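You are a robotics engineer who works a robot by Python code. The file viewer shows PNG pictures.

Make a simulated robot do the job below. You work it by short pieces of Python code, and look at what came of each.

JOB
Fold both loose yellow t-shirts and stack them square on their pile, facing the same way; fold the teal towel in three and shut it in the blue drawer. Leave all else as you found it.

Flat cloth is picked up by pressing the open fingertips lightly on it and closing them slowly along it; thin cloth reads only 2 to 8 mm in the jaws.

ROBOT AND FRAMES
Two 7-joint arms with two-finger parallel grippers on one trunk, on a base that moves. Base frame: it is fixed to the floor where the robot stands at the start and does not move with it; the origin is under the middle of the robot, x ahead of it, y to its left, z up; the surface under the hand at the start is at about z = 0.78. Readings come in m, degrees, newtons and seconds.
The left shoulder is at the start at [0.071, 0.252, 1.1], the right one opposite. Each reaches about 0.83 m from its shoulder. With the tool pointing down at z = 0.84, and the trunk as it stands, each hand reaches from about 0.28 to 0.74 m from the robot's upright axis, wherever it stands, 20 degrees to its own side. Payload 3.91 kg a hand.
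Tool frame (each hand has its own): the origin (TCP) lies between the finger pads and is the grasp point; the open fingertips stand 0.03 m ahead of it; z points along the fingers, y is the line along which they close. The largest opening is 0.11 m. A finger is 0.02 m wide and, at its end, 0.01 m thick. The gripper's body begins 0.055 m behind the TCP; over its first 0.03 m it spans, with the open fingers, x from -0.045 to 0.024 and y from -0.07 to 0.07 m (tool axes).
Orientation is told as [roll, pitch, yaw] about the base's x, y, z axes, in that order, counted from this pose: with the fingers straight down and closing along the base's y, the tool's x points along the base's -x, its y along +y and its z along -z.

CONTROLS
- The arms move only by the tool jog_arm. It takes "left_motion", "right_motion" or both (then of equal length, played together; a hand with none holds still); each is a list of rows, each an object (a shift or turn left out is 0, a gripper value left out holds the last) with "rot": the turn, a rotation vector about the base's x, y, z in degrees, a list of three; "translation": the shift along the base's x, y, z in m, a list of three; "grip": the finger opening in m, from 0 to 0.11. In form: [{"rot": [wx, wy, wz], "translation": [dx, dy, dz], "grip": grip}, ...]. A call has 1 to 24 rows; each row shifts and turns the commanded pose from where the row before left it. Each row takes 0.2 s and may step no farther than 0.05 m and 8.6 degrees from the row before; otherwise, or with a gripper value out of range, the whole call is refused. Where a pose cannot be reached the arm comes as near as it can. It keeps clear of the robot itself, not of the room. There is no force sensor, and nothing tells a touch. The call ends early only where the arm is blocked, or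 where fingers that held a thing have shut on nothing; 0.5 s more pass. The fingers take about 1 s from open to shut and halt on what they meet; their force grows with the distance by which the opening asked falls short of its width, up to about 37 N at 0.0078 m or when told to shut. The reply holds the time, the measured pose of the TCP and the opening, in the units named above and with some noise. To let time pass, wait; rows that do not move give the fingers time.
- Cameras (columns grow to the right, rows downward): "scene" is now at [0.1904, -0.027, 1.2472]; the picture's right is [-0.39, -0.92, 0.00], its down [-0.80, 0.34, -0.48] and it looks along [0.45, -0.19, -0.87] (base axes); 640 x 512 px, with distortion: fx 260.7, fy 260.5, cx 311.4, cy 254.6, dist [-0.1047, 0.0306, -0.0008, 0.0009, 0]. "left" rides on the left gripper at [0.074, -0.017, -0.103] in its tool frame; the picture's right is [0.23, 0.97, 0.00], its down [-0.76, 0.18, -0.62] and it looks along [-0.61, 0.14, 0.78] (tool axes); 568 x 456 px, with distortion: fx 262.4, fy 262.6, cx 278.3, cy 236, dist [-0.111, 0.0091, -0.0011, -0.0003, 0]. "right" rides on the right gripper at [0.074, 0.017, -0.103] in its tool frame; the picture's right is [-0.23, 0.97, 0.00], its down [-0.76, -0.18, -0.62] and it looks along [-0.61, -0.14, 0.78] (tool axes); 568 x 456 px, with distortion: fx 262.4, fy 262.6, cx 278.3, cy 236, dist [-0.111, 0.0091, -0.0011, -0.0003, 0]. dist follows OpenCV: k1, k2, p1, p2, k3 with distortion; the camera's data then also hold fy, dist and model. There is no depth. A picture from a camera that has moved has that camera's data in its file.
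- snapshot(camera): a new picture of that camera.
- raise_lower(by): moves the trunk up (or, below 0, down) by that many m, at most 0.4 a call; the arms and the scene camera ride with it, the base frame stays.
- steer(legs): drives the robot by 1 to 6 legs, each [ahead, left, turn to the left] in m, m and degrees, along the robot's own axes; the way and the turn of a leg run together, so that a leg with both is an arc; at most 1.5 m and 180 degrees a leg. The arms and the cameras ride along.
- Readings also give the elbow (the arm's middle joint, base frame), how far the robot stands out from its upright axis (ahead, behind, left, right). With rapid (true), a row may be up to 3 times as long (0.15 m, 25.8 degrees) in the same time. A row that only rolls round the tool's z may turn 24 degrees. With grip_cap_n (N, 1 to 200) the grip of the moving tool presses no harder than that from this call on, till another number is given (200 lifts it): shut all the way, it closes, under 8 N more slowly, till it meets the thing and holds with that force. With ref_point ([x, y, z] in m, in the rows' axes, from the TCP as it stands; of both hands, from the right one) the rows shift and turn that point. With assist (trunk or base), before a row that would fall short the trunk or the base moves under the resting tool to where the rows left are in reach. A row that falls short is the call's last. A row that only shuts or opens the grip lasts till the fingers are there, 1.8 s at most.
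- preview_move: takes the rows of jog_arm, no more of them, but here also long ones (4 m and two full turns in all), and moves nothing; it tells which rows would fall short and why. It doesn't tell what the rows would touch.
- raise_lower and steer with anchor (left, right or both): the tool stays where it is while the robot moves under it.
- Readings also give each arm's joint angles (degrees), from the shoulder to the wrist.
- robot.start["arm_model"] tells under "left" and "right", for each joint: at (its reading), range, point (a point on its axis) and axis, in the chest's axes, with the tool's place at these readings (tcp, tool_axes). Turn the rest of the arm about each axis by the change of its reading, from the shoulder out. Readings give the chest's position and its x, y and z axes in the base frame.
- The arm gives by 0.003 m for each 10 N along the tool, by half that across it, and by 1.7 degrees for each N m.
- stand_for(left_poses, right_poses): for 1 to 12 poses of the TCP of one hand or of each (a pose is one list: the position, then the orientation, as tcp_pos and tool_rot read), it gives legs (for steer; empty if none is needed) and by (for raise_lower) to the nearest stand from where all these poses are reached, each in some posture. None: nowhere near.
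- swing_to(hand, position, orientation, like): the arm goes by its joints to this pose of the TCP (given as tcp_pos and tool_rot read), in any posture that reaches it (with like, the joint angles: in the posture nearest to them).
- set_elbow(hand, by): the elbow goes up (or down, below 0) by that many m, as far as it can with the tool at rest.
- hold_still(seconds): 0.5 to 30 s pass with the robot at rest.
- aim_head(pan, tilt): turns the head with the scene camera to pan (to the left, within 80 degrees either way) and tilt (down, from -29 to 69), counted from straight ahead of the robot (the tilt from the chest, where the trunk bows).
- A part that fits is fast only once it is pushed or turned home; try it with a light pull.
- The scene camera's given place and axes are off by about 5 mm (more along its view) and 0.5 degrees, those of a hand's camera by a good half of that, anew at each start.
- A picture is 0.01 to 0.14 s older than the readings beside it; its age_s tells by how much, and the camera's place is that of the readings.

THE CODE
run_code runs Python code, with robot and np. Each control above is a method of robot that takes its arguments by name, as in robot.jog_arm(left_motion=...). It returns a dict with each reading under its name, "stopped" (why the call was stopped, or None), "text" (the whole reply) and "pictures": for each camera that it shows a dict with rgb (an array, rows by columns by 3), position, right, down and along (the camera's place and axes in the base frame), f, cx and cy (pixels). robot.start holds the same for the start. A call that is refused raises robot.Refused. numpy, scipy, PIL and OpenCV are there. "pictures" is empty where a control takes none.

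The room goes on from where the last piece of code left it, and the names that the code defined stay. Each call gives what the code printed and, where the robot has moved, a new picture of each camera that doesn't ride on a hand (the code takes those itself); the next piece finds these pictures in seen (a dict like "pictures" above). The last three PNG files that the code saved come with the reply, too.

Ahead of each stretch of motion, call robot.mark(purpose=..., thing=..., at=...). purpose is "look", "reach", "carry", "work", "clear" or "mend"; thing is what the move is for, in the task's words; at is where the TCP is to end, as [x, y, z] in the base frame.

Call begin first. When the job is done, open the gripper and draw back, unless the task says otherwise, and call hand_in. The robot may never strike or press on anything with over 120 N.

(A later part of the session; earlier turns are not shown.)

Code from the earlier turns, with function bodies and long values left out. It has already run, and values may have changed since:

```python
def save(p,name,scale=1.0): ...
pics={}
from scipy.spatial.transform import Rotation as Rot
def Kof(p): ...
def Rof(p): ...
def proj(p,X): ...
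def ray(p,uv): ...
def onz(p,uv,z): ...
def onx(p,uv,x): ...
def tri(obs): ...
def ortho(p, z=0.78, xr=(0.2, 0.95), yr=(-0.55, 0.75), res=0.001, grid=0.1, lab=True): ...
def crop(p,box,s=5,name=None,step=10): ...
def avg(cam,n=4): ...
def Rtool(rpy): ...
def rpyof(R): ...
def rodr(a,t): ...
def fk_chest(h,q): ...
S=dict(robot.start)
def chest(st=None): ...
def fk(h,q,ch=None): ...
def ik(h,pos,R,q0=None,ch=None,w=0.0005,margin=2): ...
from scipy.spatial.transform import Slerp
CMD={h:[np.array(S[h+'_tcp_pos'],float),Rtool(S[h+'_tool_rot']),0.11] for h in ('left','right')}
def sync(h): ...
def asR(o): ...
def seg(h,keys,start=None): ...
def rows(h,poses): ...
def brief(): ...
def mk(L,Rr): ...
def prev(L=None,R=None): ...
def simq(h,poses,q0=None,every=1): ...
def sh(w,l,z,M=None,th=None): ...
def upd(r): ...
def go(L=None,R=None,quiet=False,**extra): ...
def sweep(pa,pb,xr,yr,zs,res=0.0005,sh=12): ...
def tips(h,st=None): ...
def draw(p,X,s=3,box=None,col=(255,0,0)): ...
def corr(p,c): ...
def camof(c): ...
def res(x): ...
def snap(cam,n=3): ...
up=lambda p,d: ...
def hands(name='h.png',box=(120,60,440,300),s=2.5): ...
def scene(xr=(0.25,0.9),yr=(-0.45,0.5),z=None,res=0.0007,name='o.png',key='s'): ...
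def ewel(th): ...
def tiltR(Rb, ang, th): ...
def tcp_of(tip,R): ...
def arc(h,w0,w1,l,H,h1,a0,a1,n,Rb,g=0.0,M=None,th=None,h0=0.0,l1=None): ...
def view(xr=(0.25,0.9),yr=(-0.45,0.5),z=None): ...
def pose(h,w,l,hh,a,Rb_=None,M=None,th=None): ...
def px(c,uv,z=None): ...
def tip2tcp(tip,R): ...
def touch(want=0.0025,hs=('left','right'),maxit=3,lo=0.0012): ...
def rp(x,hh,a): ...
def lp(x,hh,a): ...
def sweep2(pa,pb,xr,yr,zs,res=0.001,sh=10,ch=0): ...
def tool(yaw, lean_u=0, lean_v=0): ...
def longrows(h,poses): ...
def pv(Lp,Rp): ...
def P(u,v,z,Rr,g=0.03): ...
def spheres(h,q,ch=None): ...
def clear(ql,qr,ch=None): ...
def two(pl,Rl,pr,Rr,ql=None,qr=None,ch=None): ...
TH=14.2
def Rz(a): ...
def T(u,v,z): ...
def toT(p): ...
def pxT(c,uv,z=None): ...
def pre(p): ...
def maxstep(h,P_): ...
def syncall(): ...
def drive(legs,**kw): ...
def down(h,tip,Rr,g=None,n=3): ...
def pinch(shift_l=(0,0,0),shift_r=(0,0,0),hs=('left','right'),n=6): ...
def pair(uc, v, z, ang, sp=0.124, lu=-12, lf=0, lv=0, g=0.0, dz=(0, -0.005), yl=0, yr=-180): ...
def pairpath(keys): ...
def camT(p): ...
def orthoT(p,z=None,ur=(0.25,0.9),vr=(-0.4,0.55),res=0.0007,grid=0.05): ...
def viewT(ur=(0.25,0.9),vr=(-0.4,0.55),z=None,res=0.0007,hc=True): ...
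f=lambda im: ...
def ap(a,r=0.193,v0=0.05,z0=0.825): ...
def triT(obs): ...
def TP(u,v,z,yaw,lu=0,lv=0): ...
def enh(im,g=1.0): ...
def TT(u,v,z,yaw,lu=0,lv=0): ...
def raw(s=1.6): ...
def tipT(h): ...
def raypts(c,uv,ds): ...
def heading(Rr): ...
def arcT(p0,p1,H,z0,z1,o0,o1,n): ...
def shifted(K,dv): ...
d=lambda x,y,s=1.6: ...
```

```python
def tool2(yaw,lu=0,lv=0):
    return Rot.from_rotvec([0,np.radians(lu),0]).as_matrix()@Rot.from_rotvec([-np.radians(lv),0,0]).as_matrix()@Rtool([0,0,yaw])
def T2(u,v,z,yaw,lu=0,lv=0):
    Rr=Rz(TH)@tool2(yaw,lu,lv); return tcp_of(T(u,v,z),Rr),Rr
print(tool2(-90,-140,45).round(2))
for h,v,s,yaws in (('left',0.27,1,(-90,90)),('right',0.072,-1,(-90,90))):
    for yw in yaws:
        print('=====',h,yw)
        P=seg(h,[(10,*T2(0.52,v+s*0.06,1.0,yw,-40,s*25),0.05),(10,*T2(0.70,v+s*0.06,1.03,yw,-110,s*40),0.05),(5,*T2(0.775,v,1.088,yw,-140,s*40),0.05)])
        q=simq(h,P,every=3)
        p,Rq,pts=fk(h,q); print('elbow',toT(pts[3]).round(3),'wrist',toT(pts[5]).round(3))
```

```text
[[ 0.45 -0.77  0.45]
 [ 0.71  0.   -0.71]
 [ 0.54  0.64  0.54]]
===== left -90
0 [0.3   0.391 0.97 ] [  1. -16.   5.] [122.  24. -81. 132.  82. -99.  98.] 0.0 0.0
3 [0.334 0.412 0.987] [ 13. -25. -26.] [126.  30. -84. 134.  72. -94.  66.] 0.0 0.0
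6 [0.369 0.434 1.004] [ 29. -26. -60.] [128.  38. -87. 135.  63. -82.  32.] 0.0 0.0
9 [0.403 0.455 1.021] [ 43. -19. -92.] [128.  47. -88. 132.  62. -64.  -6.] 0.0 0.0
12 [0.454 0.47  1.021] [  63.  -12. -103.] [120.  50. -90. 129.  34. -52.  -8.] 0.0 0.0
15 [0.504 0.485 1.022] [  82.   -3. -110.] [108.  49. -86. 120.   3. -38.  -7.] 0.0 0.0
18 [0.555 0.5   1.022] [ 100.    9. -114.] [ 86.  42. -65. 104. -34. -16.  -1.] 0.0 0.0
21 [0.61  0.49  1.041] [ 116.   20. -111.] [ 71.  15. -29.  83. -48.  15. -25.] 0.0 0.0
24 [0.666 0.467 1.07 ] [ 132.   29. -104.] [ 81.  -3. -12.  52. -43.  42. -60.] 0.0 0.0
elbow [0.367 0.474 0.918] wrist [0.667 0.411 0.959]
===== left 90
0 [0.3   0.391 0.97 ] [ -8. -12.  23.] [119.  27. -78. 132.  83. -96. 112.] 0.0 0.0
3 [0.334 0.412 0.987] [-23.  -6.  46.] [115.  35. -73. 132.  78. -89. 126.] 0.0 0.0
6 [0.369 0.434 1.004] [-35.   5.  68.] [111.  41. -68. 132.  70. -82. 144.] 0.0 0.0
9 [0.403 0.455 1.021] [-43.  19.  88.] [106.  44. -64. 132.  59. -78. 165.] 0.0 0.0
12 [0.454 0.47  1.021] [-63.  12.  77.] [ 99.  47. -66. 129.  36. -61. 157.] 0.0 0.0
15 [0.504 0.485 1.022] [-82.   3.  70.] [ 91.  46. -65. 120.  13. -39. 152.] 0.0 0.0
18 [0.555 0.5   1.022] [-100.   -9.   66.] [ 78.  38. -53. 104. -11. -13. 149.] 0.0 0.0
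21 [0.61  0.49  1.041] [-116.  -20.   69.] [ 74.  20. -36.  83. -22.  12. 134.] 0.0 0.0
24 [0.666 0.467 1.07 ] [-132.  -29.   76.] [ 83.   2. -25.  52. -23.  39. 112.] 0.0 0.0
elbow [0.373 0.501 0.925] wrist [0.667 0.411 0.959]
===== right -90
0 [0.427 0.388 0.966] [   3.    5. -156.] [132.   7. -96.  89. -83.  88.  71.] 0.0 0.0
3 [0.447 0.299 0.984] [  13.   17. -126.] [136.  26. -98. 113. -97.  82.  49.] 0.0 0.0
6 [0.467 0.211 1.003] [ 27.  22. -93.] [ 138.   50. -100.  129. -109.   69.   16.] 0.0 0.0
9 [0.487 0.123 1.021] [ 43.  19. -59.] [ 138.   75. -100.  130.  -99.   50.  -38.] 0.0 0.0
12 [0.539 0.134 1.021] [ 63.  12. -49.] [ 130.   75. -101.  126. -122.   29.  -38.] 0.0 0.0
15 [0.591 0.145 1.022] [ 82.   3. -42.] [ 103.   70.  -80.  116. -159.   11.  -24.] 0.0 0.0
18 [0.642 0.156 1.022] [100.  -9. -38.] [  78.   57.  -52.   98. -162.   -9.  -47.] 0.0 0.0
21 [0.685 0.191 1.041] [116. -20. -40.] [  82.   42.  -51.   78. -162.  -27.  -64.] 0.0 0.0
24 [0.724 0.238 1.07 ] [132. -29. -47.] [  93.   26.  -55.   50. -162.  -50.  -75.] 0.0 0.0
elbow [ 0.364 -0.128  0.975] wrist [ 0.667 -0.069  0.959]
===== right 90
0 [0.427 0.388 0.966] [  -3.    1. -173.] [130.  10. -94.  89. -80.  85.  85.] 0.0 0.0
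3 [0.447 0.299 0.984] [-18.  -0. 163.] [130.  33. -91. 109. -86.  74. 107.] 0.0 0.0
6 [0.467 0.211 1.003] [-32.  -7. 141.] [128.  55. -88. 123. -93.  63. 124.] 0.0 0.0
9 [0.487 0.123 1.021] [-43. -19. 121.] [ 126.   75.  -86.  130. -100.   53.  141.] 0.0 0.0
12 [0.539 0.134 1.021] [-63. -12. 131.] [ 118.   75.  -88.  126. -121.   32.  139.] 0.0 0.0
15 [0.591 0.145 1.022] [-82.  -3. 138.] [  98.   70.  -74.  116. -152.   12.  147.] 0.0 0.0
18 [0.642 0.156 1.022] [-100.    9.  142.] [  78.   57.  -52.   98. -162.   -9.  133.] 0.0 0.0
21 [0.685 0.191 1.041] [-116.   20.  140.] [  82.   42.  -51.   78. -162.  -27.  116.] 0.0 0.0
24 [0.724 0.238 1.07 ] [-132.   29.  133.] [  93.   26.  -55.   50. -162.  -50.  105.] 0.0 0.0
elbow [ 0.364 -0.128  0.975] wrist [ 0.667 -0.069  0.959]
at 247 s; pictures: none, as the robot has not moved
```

```python
from scipy.interpolate import CubicSpline, PchipInterpolator
from scipy.spatial.transform import RotationSpline
def tipof(p,R): return p+0.03*R[:,2]
def flow(h,keys,start=None):
    """keys: (row index, tcp pos, R, grip); smooth through fingertip points"""
    p,R,g=start or CMD[h]
    ts=[0]+[k[0] for k in keys]; tp=[tipof(p,R)]+[tipof(k[1],k[2]) for k in keys]; Rs=[R]+[k[2] for k in keys]; gs=[g]+[k[3] for k in keys]
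    fp=PchipInterpolator(ts,np.array(tp)) if len(ts)>2 else (lambda t: tp[0]+(tp[1]-tp[0])*t/ts[1])
    sl=Slerp(ts,Rot.from_matrix(np.array(Rs)))
    out=[]
    for i in range(1,ts[-1]+1):
        Ri=sl(i).as_matrix(); out.append((tcp_of(np.array(fp(i)),Ri),Ri,float(np.interp(i,ts,gs))))
    return out
BOX={'stack':((0.35,0.54),(0.05,0.28),(0.7,0.885)),'basket':((0.575,0.875),(0.205,0.505),(0.7,0.857)),'table':((0.28,0.9),(-0.6,0.5),(0.74,0.782)),'wall':((0.9,1.2),(-2,2),(0,3)),'red':((0.76,0.80),(-0.25,0.004),(1.10,1.32)),'rail':((0.77,0.80),(-1,0.335),(1.28,1.31))}
def room(h,poses,q0=None,ch=None,boxes=None):
    q=np.array(S[h+'_joint angles'] if q0 is None else q0,float); best={}
    for i,(p,R,g) in enumerate(poses):
        q,e,a=ik(h,p,R,q,ch); sp=spheres(h,q,ch); c=sp[:,:3]@Rz(TH)
        for n,b in (boxes or BOX).items():
            b=np.array(b); dd=np.linalg.norm(np.maximum(np.maximum(b[:,0]-c,c-b[:,1]),0),axis=1)-sp[:,3]
            if n not in best or dd.min()<best[n][0]: best[n]=(round(float(dd.min()),3),i,int(dd.argmin()))
    print(h,best,'q',q.round(0)); return q
PL=np.array([0.788,0.269,1.092]);PR=np.array([0.779,0.073,1.087])
aL=tool2(-90,-135,40)[:,2];aR=tool2(-90,-135,-40)[:,2]
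preL=PL-0.075*aL;preR=PR-0.075*aR
print(preL,preR)
for h,pre_,s in (('left',preL,1),('right',preR,-1)):
    print(h,np.degrees(Rot.from_matrix(T2(*pre_,-90,-135,s*40)[1]@CMD[h][1].T).magnitude()))
RLe=T2(*preL,-90,-135,40)[1];RRe=T2(*preR,-90,-135,-40)[1]
def mid(h,Re,t): return Slerp([0,1],Rot.from_matrix(np.array([CMD[h][1],Re])))(t).as_matrix()
def K_(n,tip,R,g): return (n,tcp_of(T(*tip),R),R,g)
L=flow('left',[K_(8,(0.47,0.345,1.0),mid('left',RLe,8/22),0.045),K_(15,(0.63,0.345,1.04),mid('left',RLe,15/22),0.055),K_(22,preL,RLe,0.06)])
R=flow('right',[K_(8,(0.56,0.13,1.0),mid('right',RRe,8/22),0.045),K_(15,(0.65,0.02,1.035),mid('right',RRe,15/22),0.055),K_(22,preR,RRe,0.06)])
print(maxstep('left',L),maxstep('right',R))
room('left',L);room('right',R)
simq('left',L,every=3);simq('right',R,every=3)
r=prev(L,R)
```

```text
[0.74737436 0.31720907 1.05137436] [0.73837436 0.02479093 1.04637436]
left 169.1455971537983
right 175.42229402710737
(np.float64(0.026), np.float64(7.7)) (np.float64(0.024), np.float64(8.0))
left {'stack': (0.06, 0, 23), 'basket': (0.029, 21, 12), 'table': (0.104, 21, 12), 'wall': (0.143, 21, 23), 'red': (0.31, 21, 23), 'rail': (0.221, 21, 23)} q [ 128.   15. -145.   67.  -68.  -76.   69.]
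right {'stack': (0.051, 0, 23), 'basket': (0.098, 0, 23), 'table': (0.053, 19, 5), 'wall': (0.145, 21, 14), 'red': (0.052, 21, 23), 'rail': (0.197, 18, 18)} q [  83.   36.  -51.   63. -162.  -46.  -73.]
0 [0.29  0.391 0.973] [  3. -17.  10.] [ 123.   22.  -82.  133.   83. -102.  107.] 0.0 0.0
3 [0.307 0.411 0.994] [ 21. -31.  -7.] [ 131.   19.  -89.  136.   74. -110.   99.] 0.0 0.0
6 [0.336 0.431 1.01 ] [ 45. -37. -30.] [ 139.   17. -100.  139.   59. -113.   89.] 0.0 0.0
9 [0.381 0.453 1.022] [ 71. -35. -55.] [ 145.   16. -117.  138.   37. -110.   79.] 0.0 0.0
12 [0.452 0.475 1.031] [ 92. -25. -76.] [ 150.   14. -136.  130.   12. -101.   73.] 0.0 0.0
15 [0.517 0.488 1.034] [107. -10. -90.] [ 145.   15. -145.  115.  -15.  -94.   64.] 0.0 0.0
18 [0.573 0.497 1.035] [ 119.    8. -100.] [ 137.   18. -145.   95.  -43.  -83.   60.] 0.0 0.0
21 [0.626 0.506 1.035] [ 127.   27. -106.] [ 128.   15. -145.   67.  -68.  -76.   69.] 0.0 0.0
0 [0.426 0.396 0.97 ] [   6.    5. -162.] [133.   4. -97.  86. -83.  90.  76.] 0.0 0.0
3 [0.447 0.336 0.996] [  22.   19. -146.] [ 141.   11. -103.  103.  -96.   92.   74.] 0.0 0.0
6 [0.475 0.283 1.013] [  43.   28. -126.] [ 148.   17. -112.  118. -114.   93.   71.] 0.0 0.0
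9 [0.514 0.232 1.023] [  67.   29. -103.] [ 152.   23. -126.  128. -141.   91.   68.] 0.0 0.0
12 [0.564 0.185 1.029] [ 88.  21. -82.] [ 159.   23. -145.  127. -162.   86.   69.] 0.0105 6.7
13 [0.581 0.175 1.03 ] [ 94.  17. -76.] [ 158.   23. -145.  125. -162.   86.   65.] 0.021 13.6
14 [0.597 0.17  1.03 ] [100.  13. -71.] [ 158.   22. -145.  122. -162.   85.   62.] 0.0305 20.3
15 [0.612 0.168 1.03 ] [105.   8. -66.] [ 157.   20. -145.  119. -162.   84.   58.] 0.0394 26.8
16 [0.627 0.166 1.03 ] [110.   3. -61.] [ 157.   20. -145.  115. -162.   82.   55.] 0.0478 33.4
17 [0.642 0.166 1.03 ] [114.  -3. -57.] [ 157.   19. -145.  112. -162.   80.   50.] 0.0553 40.1
18 [0.657 0.166 1.03 ] [118.  -8. -54.] [ 157.   19. -145.  109. -162.   74.   45.] 0.0615 46.7
21 [0.699 0.182 1.03 ] [127. -27. -45.] [  83.   36.  -51.   63. -162.  -46.  -73.] 0.0 0.0
preview: right hand would fall short: row 13, 14, 15, 16, 17, 18, 19, 20, 21, 22 (row 13: joint 3, 5 at its end (1 is at the shoulder); short by 0.017 m and 6.0 degrees; another posture of the arm reaches the last pose; with assist the robot looks for a place from which the rows are in reach)
at 247 s; pictures: scene
```

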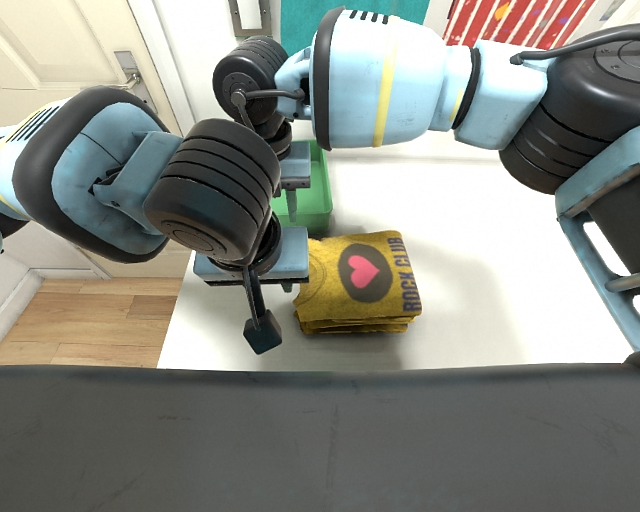

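```python
def jpath(h,q1,n,g1,q0=None,g0=None):
    q0=np.array(S[h+'_joint angles'] if q0 is None else q0,float); g0=CMD[h][2] if g0 is None else g0
    p0,R0_,_=fk(h,q0); dp=CMD[h][0]-p0
    out=[]
    for i in range(1,n+1):
        t=i/n; p,R,_=fk(h,q0+(q1-q0)*t); out.append((p+dp*(1-t),R,g0+(g1-g0)*t))
    return out
sol={}
for h,pre_,s,seeds in (('left',preL,1,[[85,10,-30,70,137,-42,120],[100,20,-70,70,120,-42,120],[110,20,-100,70,-40,-50,40]]),('right',preR,-1,[[85,36,-51,63,18,46,107],[100,36,-80,63,0,46,107],[70,36,-21,63,18,46,107]])):
    for sd in seeds:
        q,e,a=ik(h,*T2(*pre_,-90,-135,s*40),sd); p,Rq,pts=fk(h,q)
        print(h,q.round(0),round(e,4),'elbow',toT(pts[3]).round(3)); sol.setdefault(h,[]).append(q)
def after(h,s,yw=-90,b=(40,35,30,25)):
    vc=toT([*S['robot x, y, heading'][:2],0])[1]
    P0=PL if s>0 else PR
    ks=[(*P0,-135,40),(0.70,P0[1],1.12,-125,b[0]),(0.62,P0[1],1.22,-105,b[1]),(0.58,P0[1],1.35,-90,b[1]),(0.58,P0[1],1.47,-75,b[2]),(0.73,vc+s*0.1,1.27,-55,b[2]),(0.55,vc+s*0.1,1.08,-30,b[3]),(0.38,vc+s*0.1,0.93,-5,b[3]),(0.53,vc+s*0.1,0.81,15,b[3])]
    return [(*T2(u,v,z,yw,lu,s*lv),0.0) for u,v,z,lu,lv in ks]
for h,s in (('left',1),('right',-1)):
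    for q in sol[h]:
        P=jpath(h,q,10,0.06)+after(h,s)
        print(h,q.round(0),[toT(tipof(p,R)).round(2).tolist() for p,R,g in P[:10:2]])
        r=prev(P,None) if h=='left' else prev(None,P)
```

```text
left [ 72.   8. -21.  67. 146. -34. 125.] 0.0 elbow [0.335 0.536 0.877]
left [ 73.  10. -24.  67. 152. -33. 122.] 0.0 elbow [0.337 0.546 0.88 ]
left [ 119.   24. -123.   67.  -85.  -64.   66.] 0.0 elbow [0.405 0.611 1.081]
right [ 83.  36. -52.  63.  18.  46. 107.] 0.0 elbow [ 0.318 -0.18   0.948]
right [ 86.  38. -57.  63.  24.  47. 104.] 0.0 elbow [ 0.32  -0.186  0.958]
right [ 79.  33. -41.  63.   5.  45. 114.] 0.0 elbow [ 0.315 -0.167  0.928]
left [ 72.   8. -21.  67. 146. -34. 125.] [[0.37, 0.26, 0.95], [0.37, 0.18, 1.0], [0.43, 0.14, 1.08], [0.54, 0.17, 1.14], [0.69, 0.26, 1.11]]
preview: left hand would fall short: row 3, 4, 5, 6, 7, 8, 9, 10, 11, 12, 13, 14, 15, 16, 17, 18 (row 3: the arm would meet the other arm; short by 0.006 m and 3.0 degrees; another posture of the arm reaches the last pose; with assist the robot looks for a place from which the rows are in reach)
left [ 73.  10. -24.  67. 152. -33. 122.] [[0.37, 0.26, 0.94], [0.37, 0.18, 1.0], [0.42, 0.14, 1.08], [0.54, 0.17, 1.14], [0.68, 0.26, 1.11]]
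preview: left hand would fall short: row 3, 4, 5, 6, 7, 8, 9, 10, 11, 12, 13, 14, 15, 16, 17, 18 (row 3: the arm would meet the other arm; short by 0.009 m and 4.0 degrees; another posture of the arm reaches the last pose; with assist the robot looks for a place from which the rows are in reach)
left [ 119.   24. -123.   67.  -85.  -64.   66.] [[0.46, 0.28, 0.93], [0.62, 0.3, 0.96], [0.72, 0.34, 1.02], [0.76, 0.35, 1.08], [0.75, 0.33, 1.08]]
preview: left hand would fall short: row 3, 4, 5, 6, 7, 8, 9, 10, 11, 12, 13, 14, 15, 16, 17, 18, 19 (row 3: the arm would meet the other arm; short by 0.058 m and 13.0 degrees; another posture of the arm reaches the last pose; with assist the robot looks for a place from which the rows are in reach)
right [ 83.  36. -52.  63.  18.  46. 107.] [[0.49, 0.32, 0.93], [0.48, 0.34, 0.97], [0.53, 0.32, 1.03], [0.62, 0.25, 1.07], [0.71, 0.11, 1.06]]
preview: every row is in reach
right [ 86.  38. -57.  63.  24.  47. 104.] [[0.49, 0.32, 0.93], [0.48, 0.34, 0.97], [0.53, 0.32, 1.03], [0.61, 0.24, 1.07], [0.71, 0.11, 1.06]]
preview: every row is in reach
right [ 79.  33. -41.  63.   5.  45. 114.] [[0.49, 0.32, 0.93], [0.49, 0.35, 0.98], [0.54, 0.33, 1.03], [0.62, 0.25, 1.07], [0.71, 0.11, 1.07]]
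preview: every row is in reach
at 247 s; pictures: scene
```

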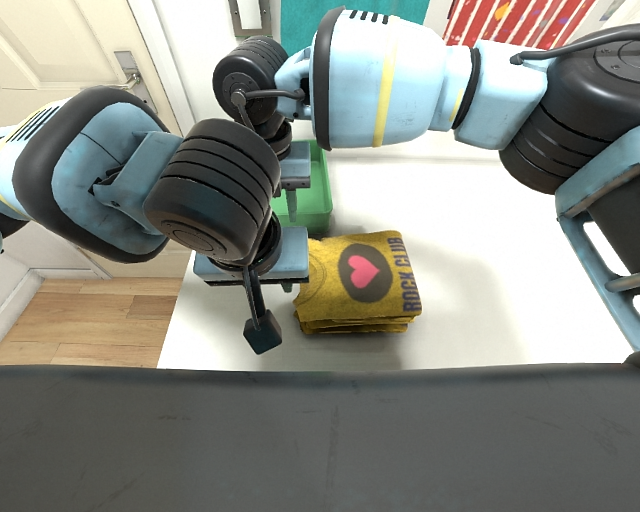

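```python
def hybrid(h,q1,n,tips_,g1):
    J=jpath(h,q1,n,g1)
    ts=[0]+[t for t,_ in tips_]; fp=PchipInterpolator(np.array(ts)*n,np.array([tipof(*CMD[h][:2])]+[T(*p) for _,p in tips_]))
    return [(tcp_of(np.array(fp(i+1)),J[i][1]),J[i][1],J[i][2]) for i in range(n)]
tipsL=[(0.36,(0.47,0.345,1.0)),(0.68,(0.63,0.345,1.04)),(1,preL)]
tipsR=[(0.36,(0.56,0.17,1.0)),(0.68,(0.66,0.05,1.035)),(1,preR)]
qR=sol['right'][1]
Rr_=hybrid('right',qR,12,tipsR,0.06)+after('right',-1)
cand={}
for yw,sd in ((-90,[90,25,-60,65,10,45,-85]),(90,[90,25,-60,65,10,45,95]),(-90,[110,20,-100,70,-90,-60,60]),(90,[110,20,-100,70,-90,-60,-120]),(90,[110,20,-100,70,90,60,60])):
    q,e,a=ik('left',*T2(*preL,yw,-135,40),sd); p,Rq,pts=fk('left',q)
    print('-----',yw,q.round(0),round(e,4),'elbow',toT(pts[3]).round(3))
    Ll=hybrid('left',q,12,tipsL,0.06)+after('left',1,yw)
    cand[len(cand)]=(yw,q,Ll)
    print(maxstep('left',Ll[:12]),maxstep('right',Rr_[:12]))
    r=prev(Ll,Rr_)
```

```text
----- -90 [ 82.  21. -50.  67.  19.  32. -87.] 0.0 elbow [0.355 0.601 0.922]
(np.float64(0.046), np.float64(20.7)) (np.float64(0.048), np.float64(15.8))
preview: every row is in reach
----- 90 [ 82.  21. -50.  67.  19.  32.  93.] 0.0 elbow [0.355 0.601 0.922]
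(np.float64(0.046), np.float64(14.4)) (np.float64(0.048), np.float64(15.8))
preview: every row is in reach
----- -90 [ 112.   27. -108.   67.  -97.  -56.   66.] 0.0 elbow [0.396 0.625 1.049]
(np.float64(0.048), np.float64(20.1)) (np.float64(0.048), np.float64(15.8))
preview: left hand would fall short: row 2, 3, 4, 5, 6 (row 2: joint 4 at its end (1 is at the shoulder); short by 0.004 m and 3.0 degrees; another posture of the arm reaches the last pose; with assist the robot looks for a place from which the rows are in reach)
----- 90 [ 112.   27. -108.   67.  -97.  -56. -114.] 0.0 elbow [0.396 0.625 1.049]
(np.float64(0.048), np.float64(33.5)) (np.float64(0.048), np.float64(15.8))
preview: left hand would fall short: row 2, 3, 4, 5 (row 2: joint 4 at its end (1 is at the shoulder); short by 0.004 m and 3.0 degrees; another posture of the arm reaches the last pose; with assist the robot looks for a place from which the rows are in reach)
----- 90 [ 112.   27. -108.   67.   83.   56.   66.] 0.0 elbow [0.396 0.625 1.049]
(np.float64(0.044), np.float64(12.6)) (np.float64(0.048), np.float64(15.8))
preview: left hand would fall short: row 17 (row 17: the arm would meet the robot's body; short by 0.058 m and 7.0 degrees; another posture of the arm reaches the last pose; with assist the robot looks for a place from which the rows are in reach)
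at 247 s; pictures: scene
```

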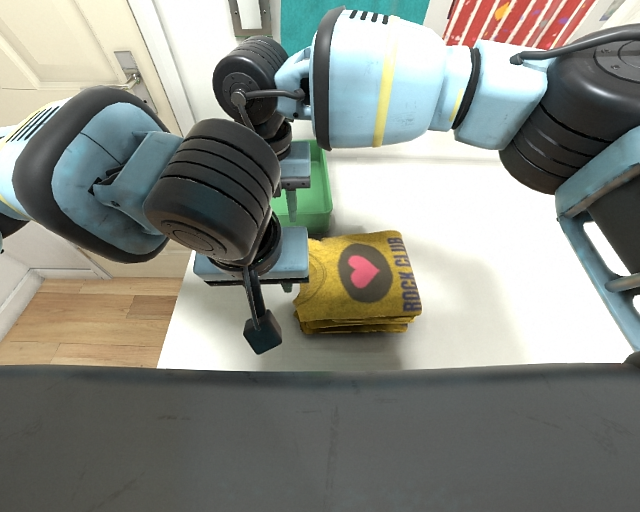

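```python
qL=cand[1][1]
L=hybrid('left',qL,23,tipsL,0.06);R=hybrid('right',qR,23,tipsR,0.06)
L[-1]=(*T2(*preL,90,-135,40),0.06);R[-1]=(*T2(*preR,-90,-135,-40),0.06)
print(maxstep('left',L),maxstep('right',R))
room('left',L);room('right',R)
simq('left',L,every=3);simq('right',R,every=3)
r=prev(L,R)
```

```text
(np.float64(0.024), np.float64(7.6)) (np.float64(0.025), np.float64(8.3))
left {'stack': (0.061, 0, 23), 'basket': (0.019, 22, 9), 'table': (0.093, 22, 9), 'wall': (0.136, 22, 18), 'red': (0.31, 22, 23), 'rail': (0.221, 22, 23)} q [ 91.  26. -69.  67.  46.  38.  78.]
right {'stack': (0.051, 0, 23), 'basket': (0.097, 0, 23), 'table': (0.082, 22, 9), 'wall': (0.137, 18, 14), 'red': (0.03, 10, 12), 'rail': (0.139, 6, 12)} q [ 82.  35. -48.  63.  14.  45. 109.]
0 [0.292 0.396 0.973] [-10. -11.  17.] [118.  30. -77. 134.  84. -94. 106.] 0.0 0.0
3 [0.311 0.431 0.994] [-32. -10.  25.] [110.  48. -67. 138.  82. -76.  98.] 0.0 0.0
6 [0.34 0.46 1.01] [-52. -10.  32.] [ 99.  60. -61. 137.  81. -53.  91.] 0.0 0.0
9 [0.381 0.482 1.021] [-70. -11.  39.] [ 90.  64. -59. 133.  76. -31.  86.] 0.0 0.0
12 [0.446 0.501 1.031] [-86. -13.  47.] [ 84.  59. -58. 121.  71. -13.  82.] 0.0 0.0
15 [0.509 0.507 1.035] [-101.  -16.   56.] [ 81.  49. -57. 108.  65.   1.  76.] 0.0 0.0
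18 [0.562 0.506 1.036] [-113.  -20.   64.] [ 84.  39. -62.  93.  58.  17.  74.] 0.0 0.0
21 [0.611 0.506 1.036] [-124.  -25.   71.] [ 89.  30. -67.  74.  49.  32.  77.] 0.0 0.0
22 [0.626 0.506 1.035] [-127.  -27.   74.] [ 91.  26. -69.  67.  46.  38.  78.] 0.0 0.0
0 [0.43  0.401 0.97 ] [  -3.   -6. -169.] [129.   6. -92.  79. -75.  89.  76.] 0.0 0.0
3 [0.465 0.353 0.995] [ -15.  -25. -177.] [123.  17. -85.  73. -61.  92.  73.] 0.0 0.0
6 [0.504 0.305 1.011] [-25. -44. 177.] [117.  23. -78.  64. -47.  95.  73.] 0.0 0.0
9 [0.547 0.257 1.02 ] [-36. -65. 173.] [111.  27. -73.  51. -33. 100.  77.] 0.0 0.0
12 [0.6   0.206 1.027] [ -71.  -85. -165.] [108.  25. -68.  32. -22. 106.  84.] 0.0 0.0
15 [0.643 0.183 1.029] [147. -73. -35.] [104.  24. -62.  22. -12. 102.  96.] 0.0 0.0
18 [0.671 0.18  1.029] [136. -53. -37.] [ 94.  31. -57.  41.  -1.  79. 107.] 0.0 0.0
21 [0.693 0.181 1.03 ] [129. -33. -43.] [ 85.  35. -51.  58.  10.  54. 110.] 0.0 0.0
22 [0.699 0.182 1.03 ] [127. -27. -45.] [ 82.  35. -48.  63.  14.  45. 109.] 0.0 0.0
preview: every row is in reach
at 247 s; pictures: scene
```

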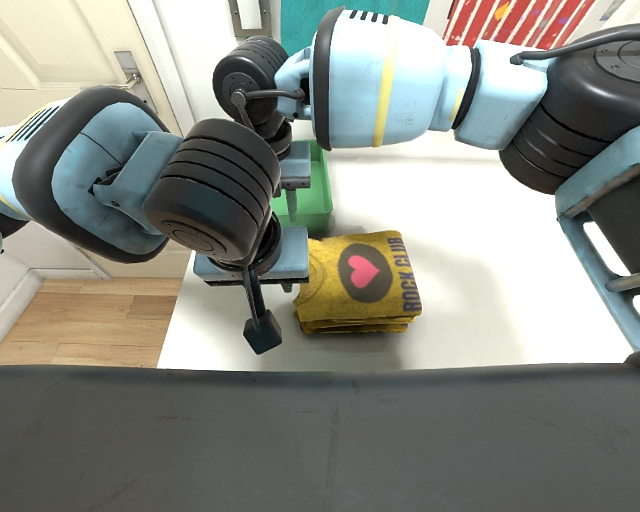

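```python
LU=-132
preL=PL+[-0.052,0.048,-0.026];preR=PR+[-0.052,-0.048,-0.026]
tipsL=[(0.36,(0.48,0.335,1.01)),(0.68,(0.63,0.335,1.06)),(1,preL)]
tipsR=[(0.36,(0.50,0.19,1.0)),(0.68,(0.595,0.075,1.05)),(1,preR)]
qL,_,_=ik('left',*T2(*preL,90,LU,40),qL);qR,_,_=ik('right',*T2(*preR,-90,LU,-40),qR)
L=hybrid('left',qL,23,tipsL,0.06);R=hybrid('right',qR,23,tipsR,0.06)
L[-1]=(*T2(*preL,90,LU,40),0.06);R[-1]=(*T2(*preR,-90,LU,-40),0.06)
print(maxstep('left',L),maxstep('right',R))
room('left',L);room('right',R)
r=prev(L[1::2]+[L[-1]]+after('left',1,90),R[1::2]+[R[-1]]+after('right',-1))
r2=prev(L,R)
if 'every row' in r['text'] and 'every row' in r2['text'] and max(maxstep('left',L)[1],maxstep('right',R)[1])<8.6:
    robot.mark(purpose='look',thing='teal towel on the rail',at=CMD['left'][0].tolist())
    upd(robot.aim_head(pan=-5,tilt=23))
    pics['tw0']=snap('scene');save(pics['tw0'],'s.png',1.6)
```

```text
(np.float64(0.022), np.float64(7.3)) (np.float64(0.024), np.float64(8.4))
left {'stack': (0.061, 0, 23), 'basket': (0.037, 22, 9), 'table': (0.108, 22, 9), 'wall': (0.152, 22, 18), 'red': (0.309, 22, 23), 'rail': (0.208, 22, 23)} q [ 90.  29. -66.  75.  51.  31.  75.]
right {'stack': (0.05, 0, 23), 'basket': (0.1, 0, 23), 'table': (0.103, 22, 9), 'wall': (0.161, 22, 14), 'red': (0.046, 22, 23), 'rail': (0.175, 4, 11)} q [ 84.  41. -54.  72.  24.  40. 106.]
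preview: every row is in reach
preview: every row is in reach
at 249 s; pictures: scene, s.png
```

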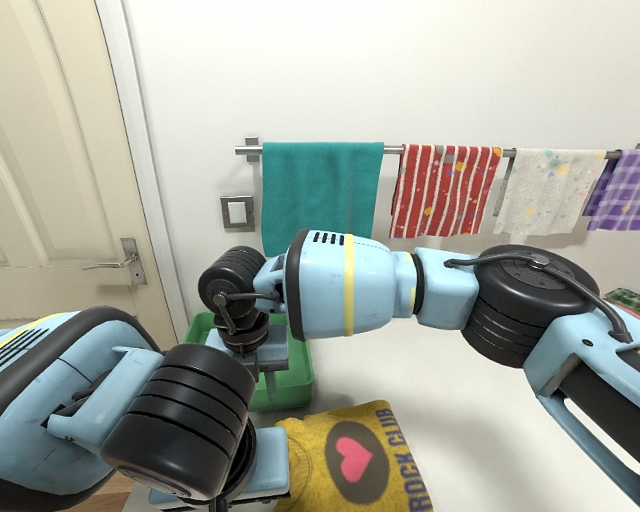

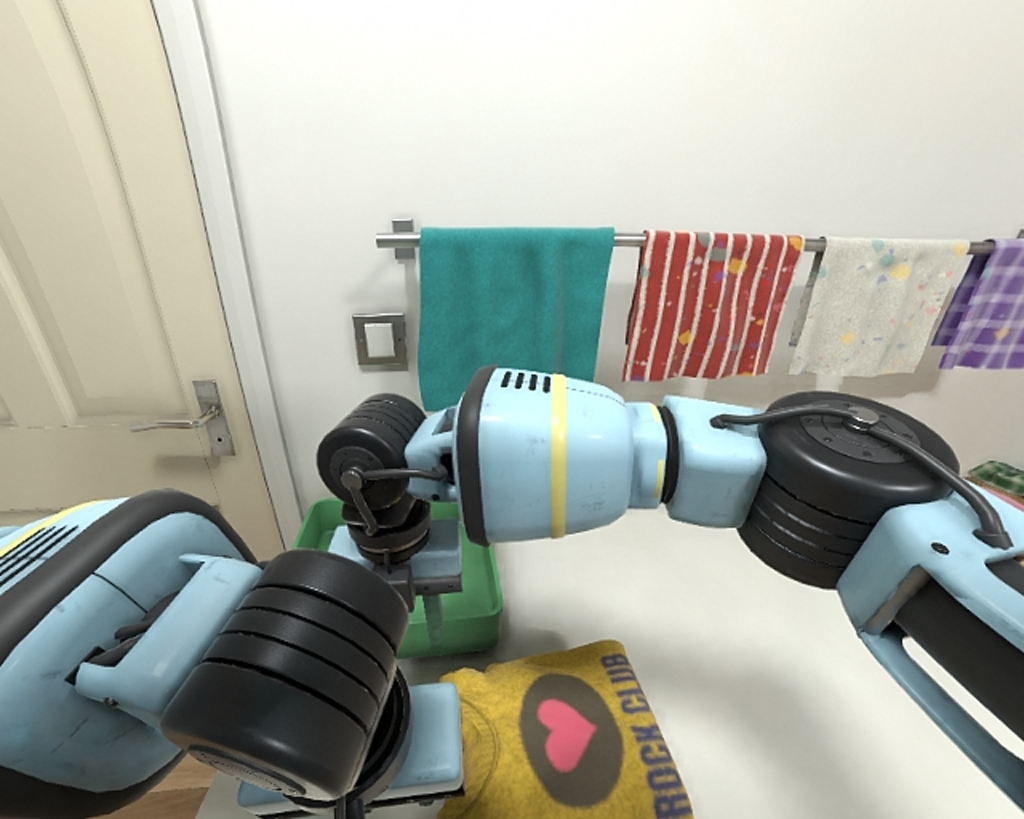

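```python
robot.mark(purpose='reach',thing='teal towel, lower front corners',at=T2(*PL,90,LU,40)[0].tolist())
go(L,R)
print(toT(S['left_elbow']),toT(S['right_elbow']),tipT('left'),tipT('right'))
pics['s']=snap('scene');crop(pics['s'],(190,190,450,340),4,'s.png')
hands('h.png',(0,0,568,456),1.35)
```

```text
left [0.614, 0.5017, 1.0508] [-124.3, -25.7, 72.0] grip 0.0595 err mm [-0.5 -0.7  0.2] deg 0.4 q [90.7, 29.6, -67.2, 75.2, 51.7, 30.9, 74.3]
right [0.6873, 0.1791, 1.0454] [124.4, -25.6, -43.9] grip 0.0602 err mm [ 0.5 -0.6 -0.2] deg 0.3 q [84.4, 41.4, -55.6, 71.6, 25.4, 39.8, 104.9]
t 253.9 chest [0.0038, 0.2613, 1.1115] [0.8454, 0.2016, -0.4947] base [-0.0436, 0.2501, 13.3] out [0.75, 0.3, 0.47, 0.53]
[0.36129573 0.64105882 0.965     ] [ 0.30600631 -0.20441132  0.962     ] [0.73537462 0.31634202 1.06603341] [0.7273793  0.02432593 1.06068517]
at 254 s; pictures: scene, s.png, h.png
```

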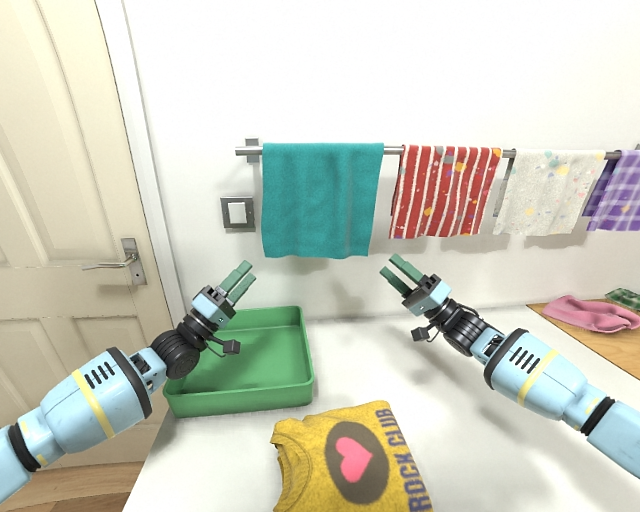

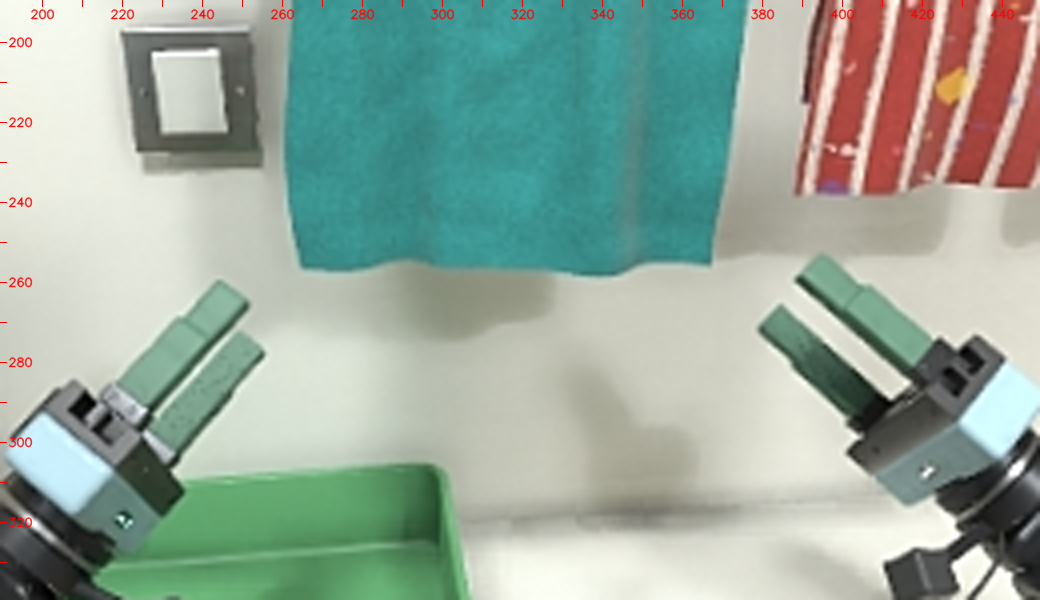

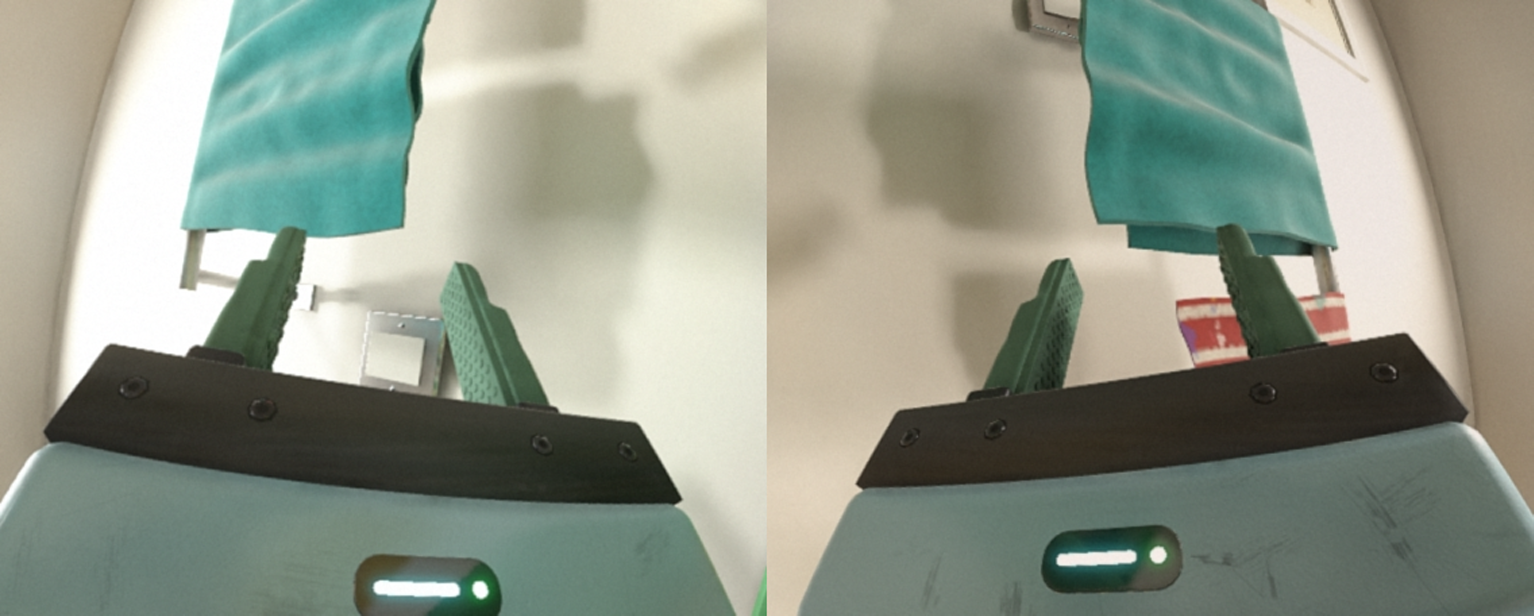

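```python
f_=1.35
cl_=triT([('s',(264.5,256.5)),('l',(403/f_,227/f_))]);cr_=triT([('s',(367,255.5)),('r',(1098/f_-568,223/f_))])
print(cl_);print(cr_)
print('back R',triT([('r',(1128/f_-568,246/f_)),('hang2',(324/1.6,273/1.6)),('ac',(619/1.6,221/1.6))]))
# check finger projections
for c,h in (('l','left'),('r','right')):
    p,Rr,g=CMD[h]
    for sg in (-1,1):
        X=np.array(S[h+'_tcp_pos'])+Rr@np.array([0,sg*0.035,0.03]); print(h,toT(X).round(3),proj(pics['s'],X).round(1),(proj(pics[c],X)*f_).round(0))
```

```text
(array([0.765, 0.289, 1.074]), [array([0., 0.]), array([-0.,  0.])])
(array([0.765, 0.055, 1.064]), [array([-0.5,  0.3]), array([1.2, 1.4])])
back R (array([0.789, 0.044, 1.094]), [array([0.4, 7.6]), array([-1.7,  0.1]), array([-1.3,  0.1])])
left [0.712 0.316 1.092] [[248.4 259.4]] [[291. 250.]]
left [0.759 0.316 1.04 ] [[253.1 272. ]] [[453. 282.]]
right [0.751 0.024 1.035] [[379.8 269. ]] [[299. 280.]]
right [0.704 0.024 1.087] [[389.9 256.5]] [[460. 247.]]
at 254 s; pictures: none, as the robot has not moved
```

```python
cl_=triT([('s',(265,253.2)),('l',(403/f_,227/f_))]);cr_=triT([('s',(364.8,256)),('r',(1098/f_-568,223/f_))])
print(cl_);print(cr_)
# same, by depth from the earlier many-view result
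for key,uv,u0 in (('l',(403/f_,227/f_),0.778),('r',(1098/f_-568,223/f_),0.771)):
    o=toT(pics[key]['position']);dd=toT(np.ravel(ray(pics[key],uv)))
    print(key,o.round(3),dd.round(2),[(o+dd*(u_-o[0])/dd[0]).round(3) for u_ in (0.765,0.772,0.78)])
```

```text
(array([0.772, 0.287, 1.079]), [array([0.3, 0.1]), array([-0.5,  1.1])])
(array([0.766, 0.057, 1.064]), [array([ 0.4, -0.3]), array([-1. , -1.2])])
l [0.616 0.344 0.981] [ 0.81 -0.3   0.5 ] [array([0.765, 0.289, 1.074]), array([0.772, 0.286, 1.078]), array([0.78 , 0.283, 1.083])]
r [ 0.607 -0.004  0.975] [0.83 0.31 0.46] [array([0.765, 0.056, 1.063]), array([0.772, 0.058, 1.067]), array([0.78 , 0.061, 1.072])]
at 254 s; pictures: none, as the robot has not moved
```

```python
PL=np.array([0.781,0.263,1.104]);PR=np.array([0.775,0.081,1.091])
L=flow('left',[(3,*T2(*(PL+[-0.013,0.021,-0.023]),90,LU,40),0.06),(6,*T2(*PL,90,LU,40),0.056)])
R=flow('right',[(3,*T2(*(PR+[-0.013,-0.021,-0.023]),-90,LU,-40),0.06),(6,*T2(*PR,-90,LU,-40),0.056)])
room('left',L);room('right',R)
r=prev(L,R)
if 'every row' in r['text']:
    go(L,R)
    pics['s']=snap('scene');crop(pics['s'],(190,190,450,340),4,'s.png')
    hands('h.png',(120,60,440,300),2.4)
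```

```text
left {'stack': (0.113, 0, 20), 'basket': (0.04, 0, 9), 'table': (0.113, 0, 9), 'wall': (0.107, 5, 18), 'red': (0.251, 5, 23), 'rail': (0.166, 5, 23)} q [ 99.  18. -70.  59.  50.  31.  79.]
right {'stack': (0.098, 0, 20), 'basket': (0.185, 4, 20), 'table': (0.105, 0, 9), 'wall': (0.113, 5, 14), 'red': (0.034, 5, 16), 'rail': (0.179, 5, 23)} q [ 93.  30. -59.  60.  23.  38. 107.]
preview: every row is in reach
left [0.6708, 0.4607, 1.0886] [-124.3, -25.6, 71.9] grip 0.0566 err mm [-0.5 -0.4 -0. ] deg 0.4 q [99.2, 17.9, -69.9, 59.5, 49.3, 30.8, 79.9]
right [0.7192, 0.246, 1.0753] [124.5, -25.7, -43.8] grip 0.0574 err mm [-0.4  0.2 -0.3] deg 0.2 q [92.7, 30.5, -58.4, 60.1, 22.7, 38.0, 106.7]
t 255.6 chest [0.004, 0.2614, 1.1115] [0.8453, 0.2016, -0.4948] base [-0.0436, 0.2501, 13.3] out [0.8, 0.3, 0.41, 0.48]
at 256 s; pictures: scene, s.png, h.png
```

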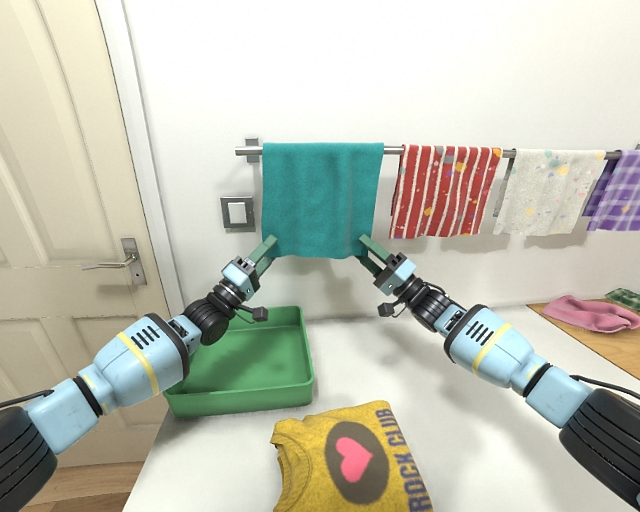

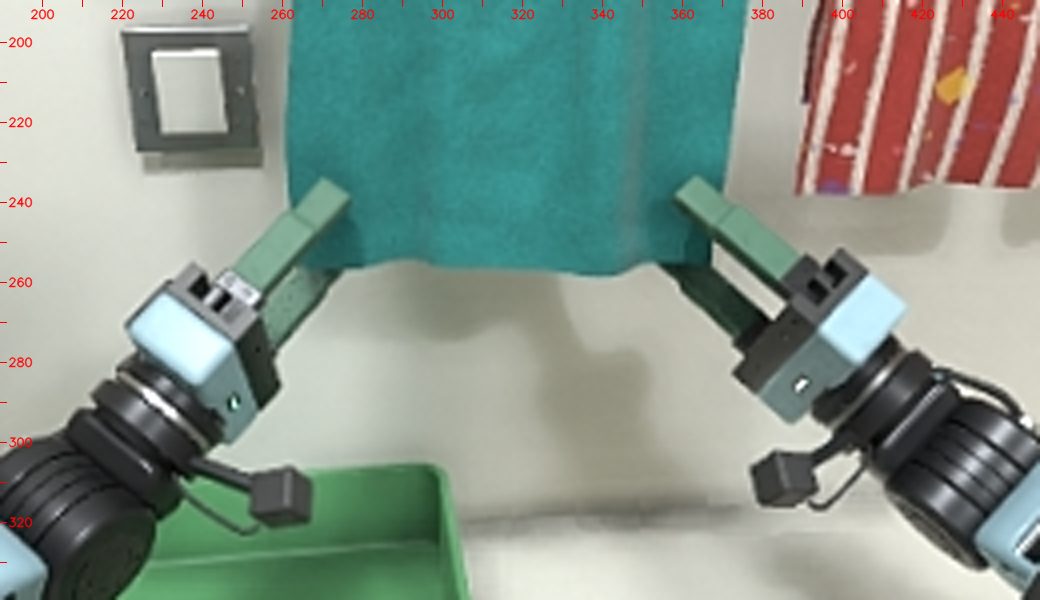

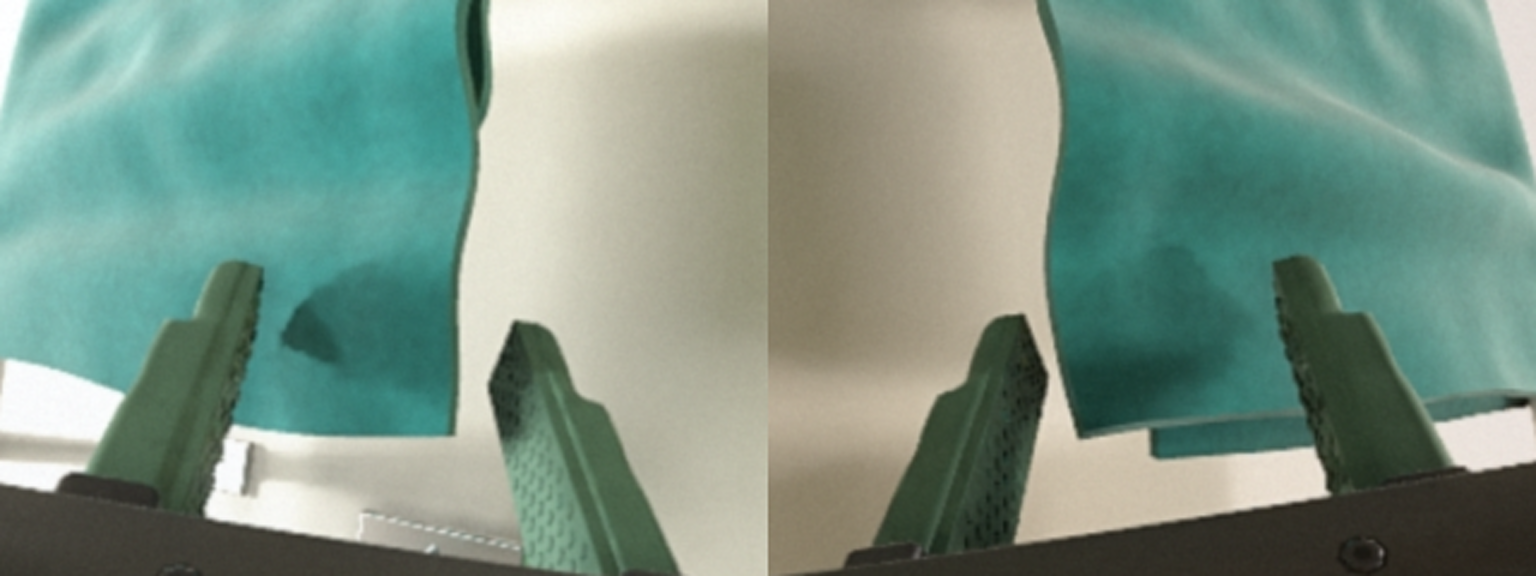

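```python
for c,h,uv,u0 in (('l','left',(120+455/2.4,60+435/2.4),0.773),('r','right',(120+1079/2.4-320,60+437/2.4),0.767)):
    o=toT(pics[c]['position']);dd=toT(np.ravel(ray(pics[c],uv)))
    for u_ in (u0-0.006,u0,u0+0.006):
        X=o+dd*(u_-o[0])/dd[0]; p,Rr,g=CMD[h]; print(h,X.round(3),'in tool',(Rr.T@(T(*X)-p)).round(3))
L=seg('left',[(5,*T2(*(PL+[0.005,0,-0.003]),90,LU,40),0.014),(1,None,None,0.0),(2,None,None,None)])
R=seg('right',[(5,*T2(*(PR+[0.006,0,-0.003]),-90,LU,-40),0.014),(1,None,None,0.0),(2,None,None,None)])
go(L,R)
pics['s']=snap('scene');crop(pics['s'],(190,190,450,340),4,'s.png')
hands('h.png',(120,60,440,300),2.4)
```

```text
left [0.767 0.286 1.073] in tool [ 0.003  0.014 -0.009]
left [0.773 0.285 1.076] in tool [-0.001  0.016 -0.004]
left [0.779 0.285 1.079] in tool [-0.005  0.018  0.002]
right [0.761 0.057 1.06 ] in tool [ 0.002 -0.014 -0.009]
right [0.767 0.057 1.063] in tool [-0.002 -0.015 -0.004]
right [0.773 0.058 1.066] in tool [-0.006 -0.017  0.001]
left [0.6761, 0.4615, 1.0854] [-124.4, -25.6, 72.0] grip 0.005 err mm [-0.1 -0.8 -0.2] deg 0.3 q [99.7, 16.8, -70.8, 56.8, 48.6, 32.3, 81.3]
right [0.7256, 0.2469, 1.073] [124.6, -25.8, -43.8] grip 0.0041 err mm [ 0.2 -0.3  0.4] deg 0.3 q [93.6, 29.3, -59.0, 57.0, 22.2, 39.7, 107.5]
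t 262.4 chest [0.0039, 0.2613, 1.1115] [0.8453, 0.2016, -0.4948] base [-0.0436, 0.2501, 13.3] out [0.78, 0.3, 0.4, 0.47]
at 262 s; pictures: scene, s.png, h.png
```

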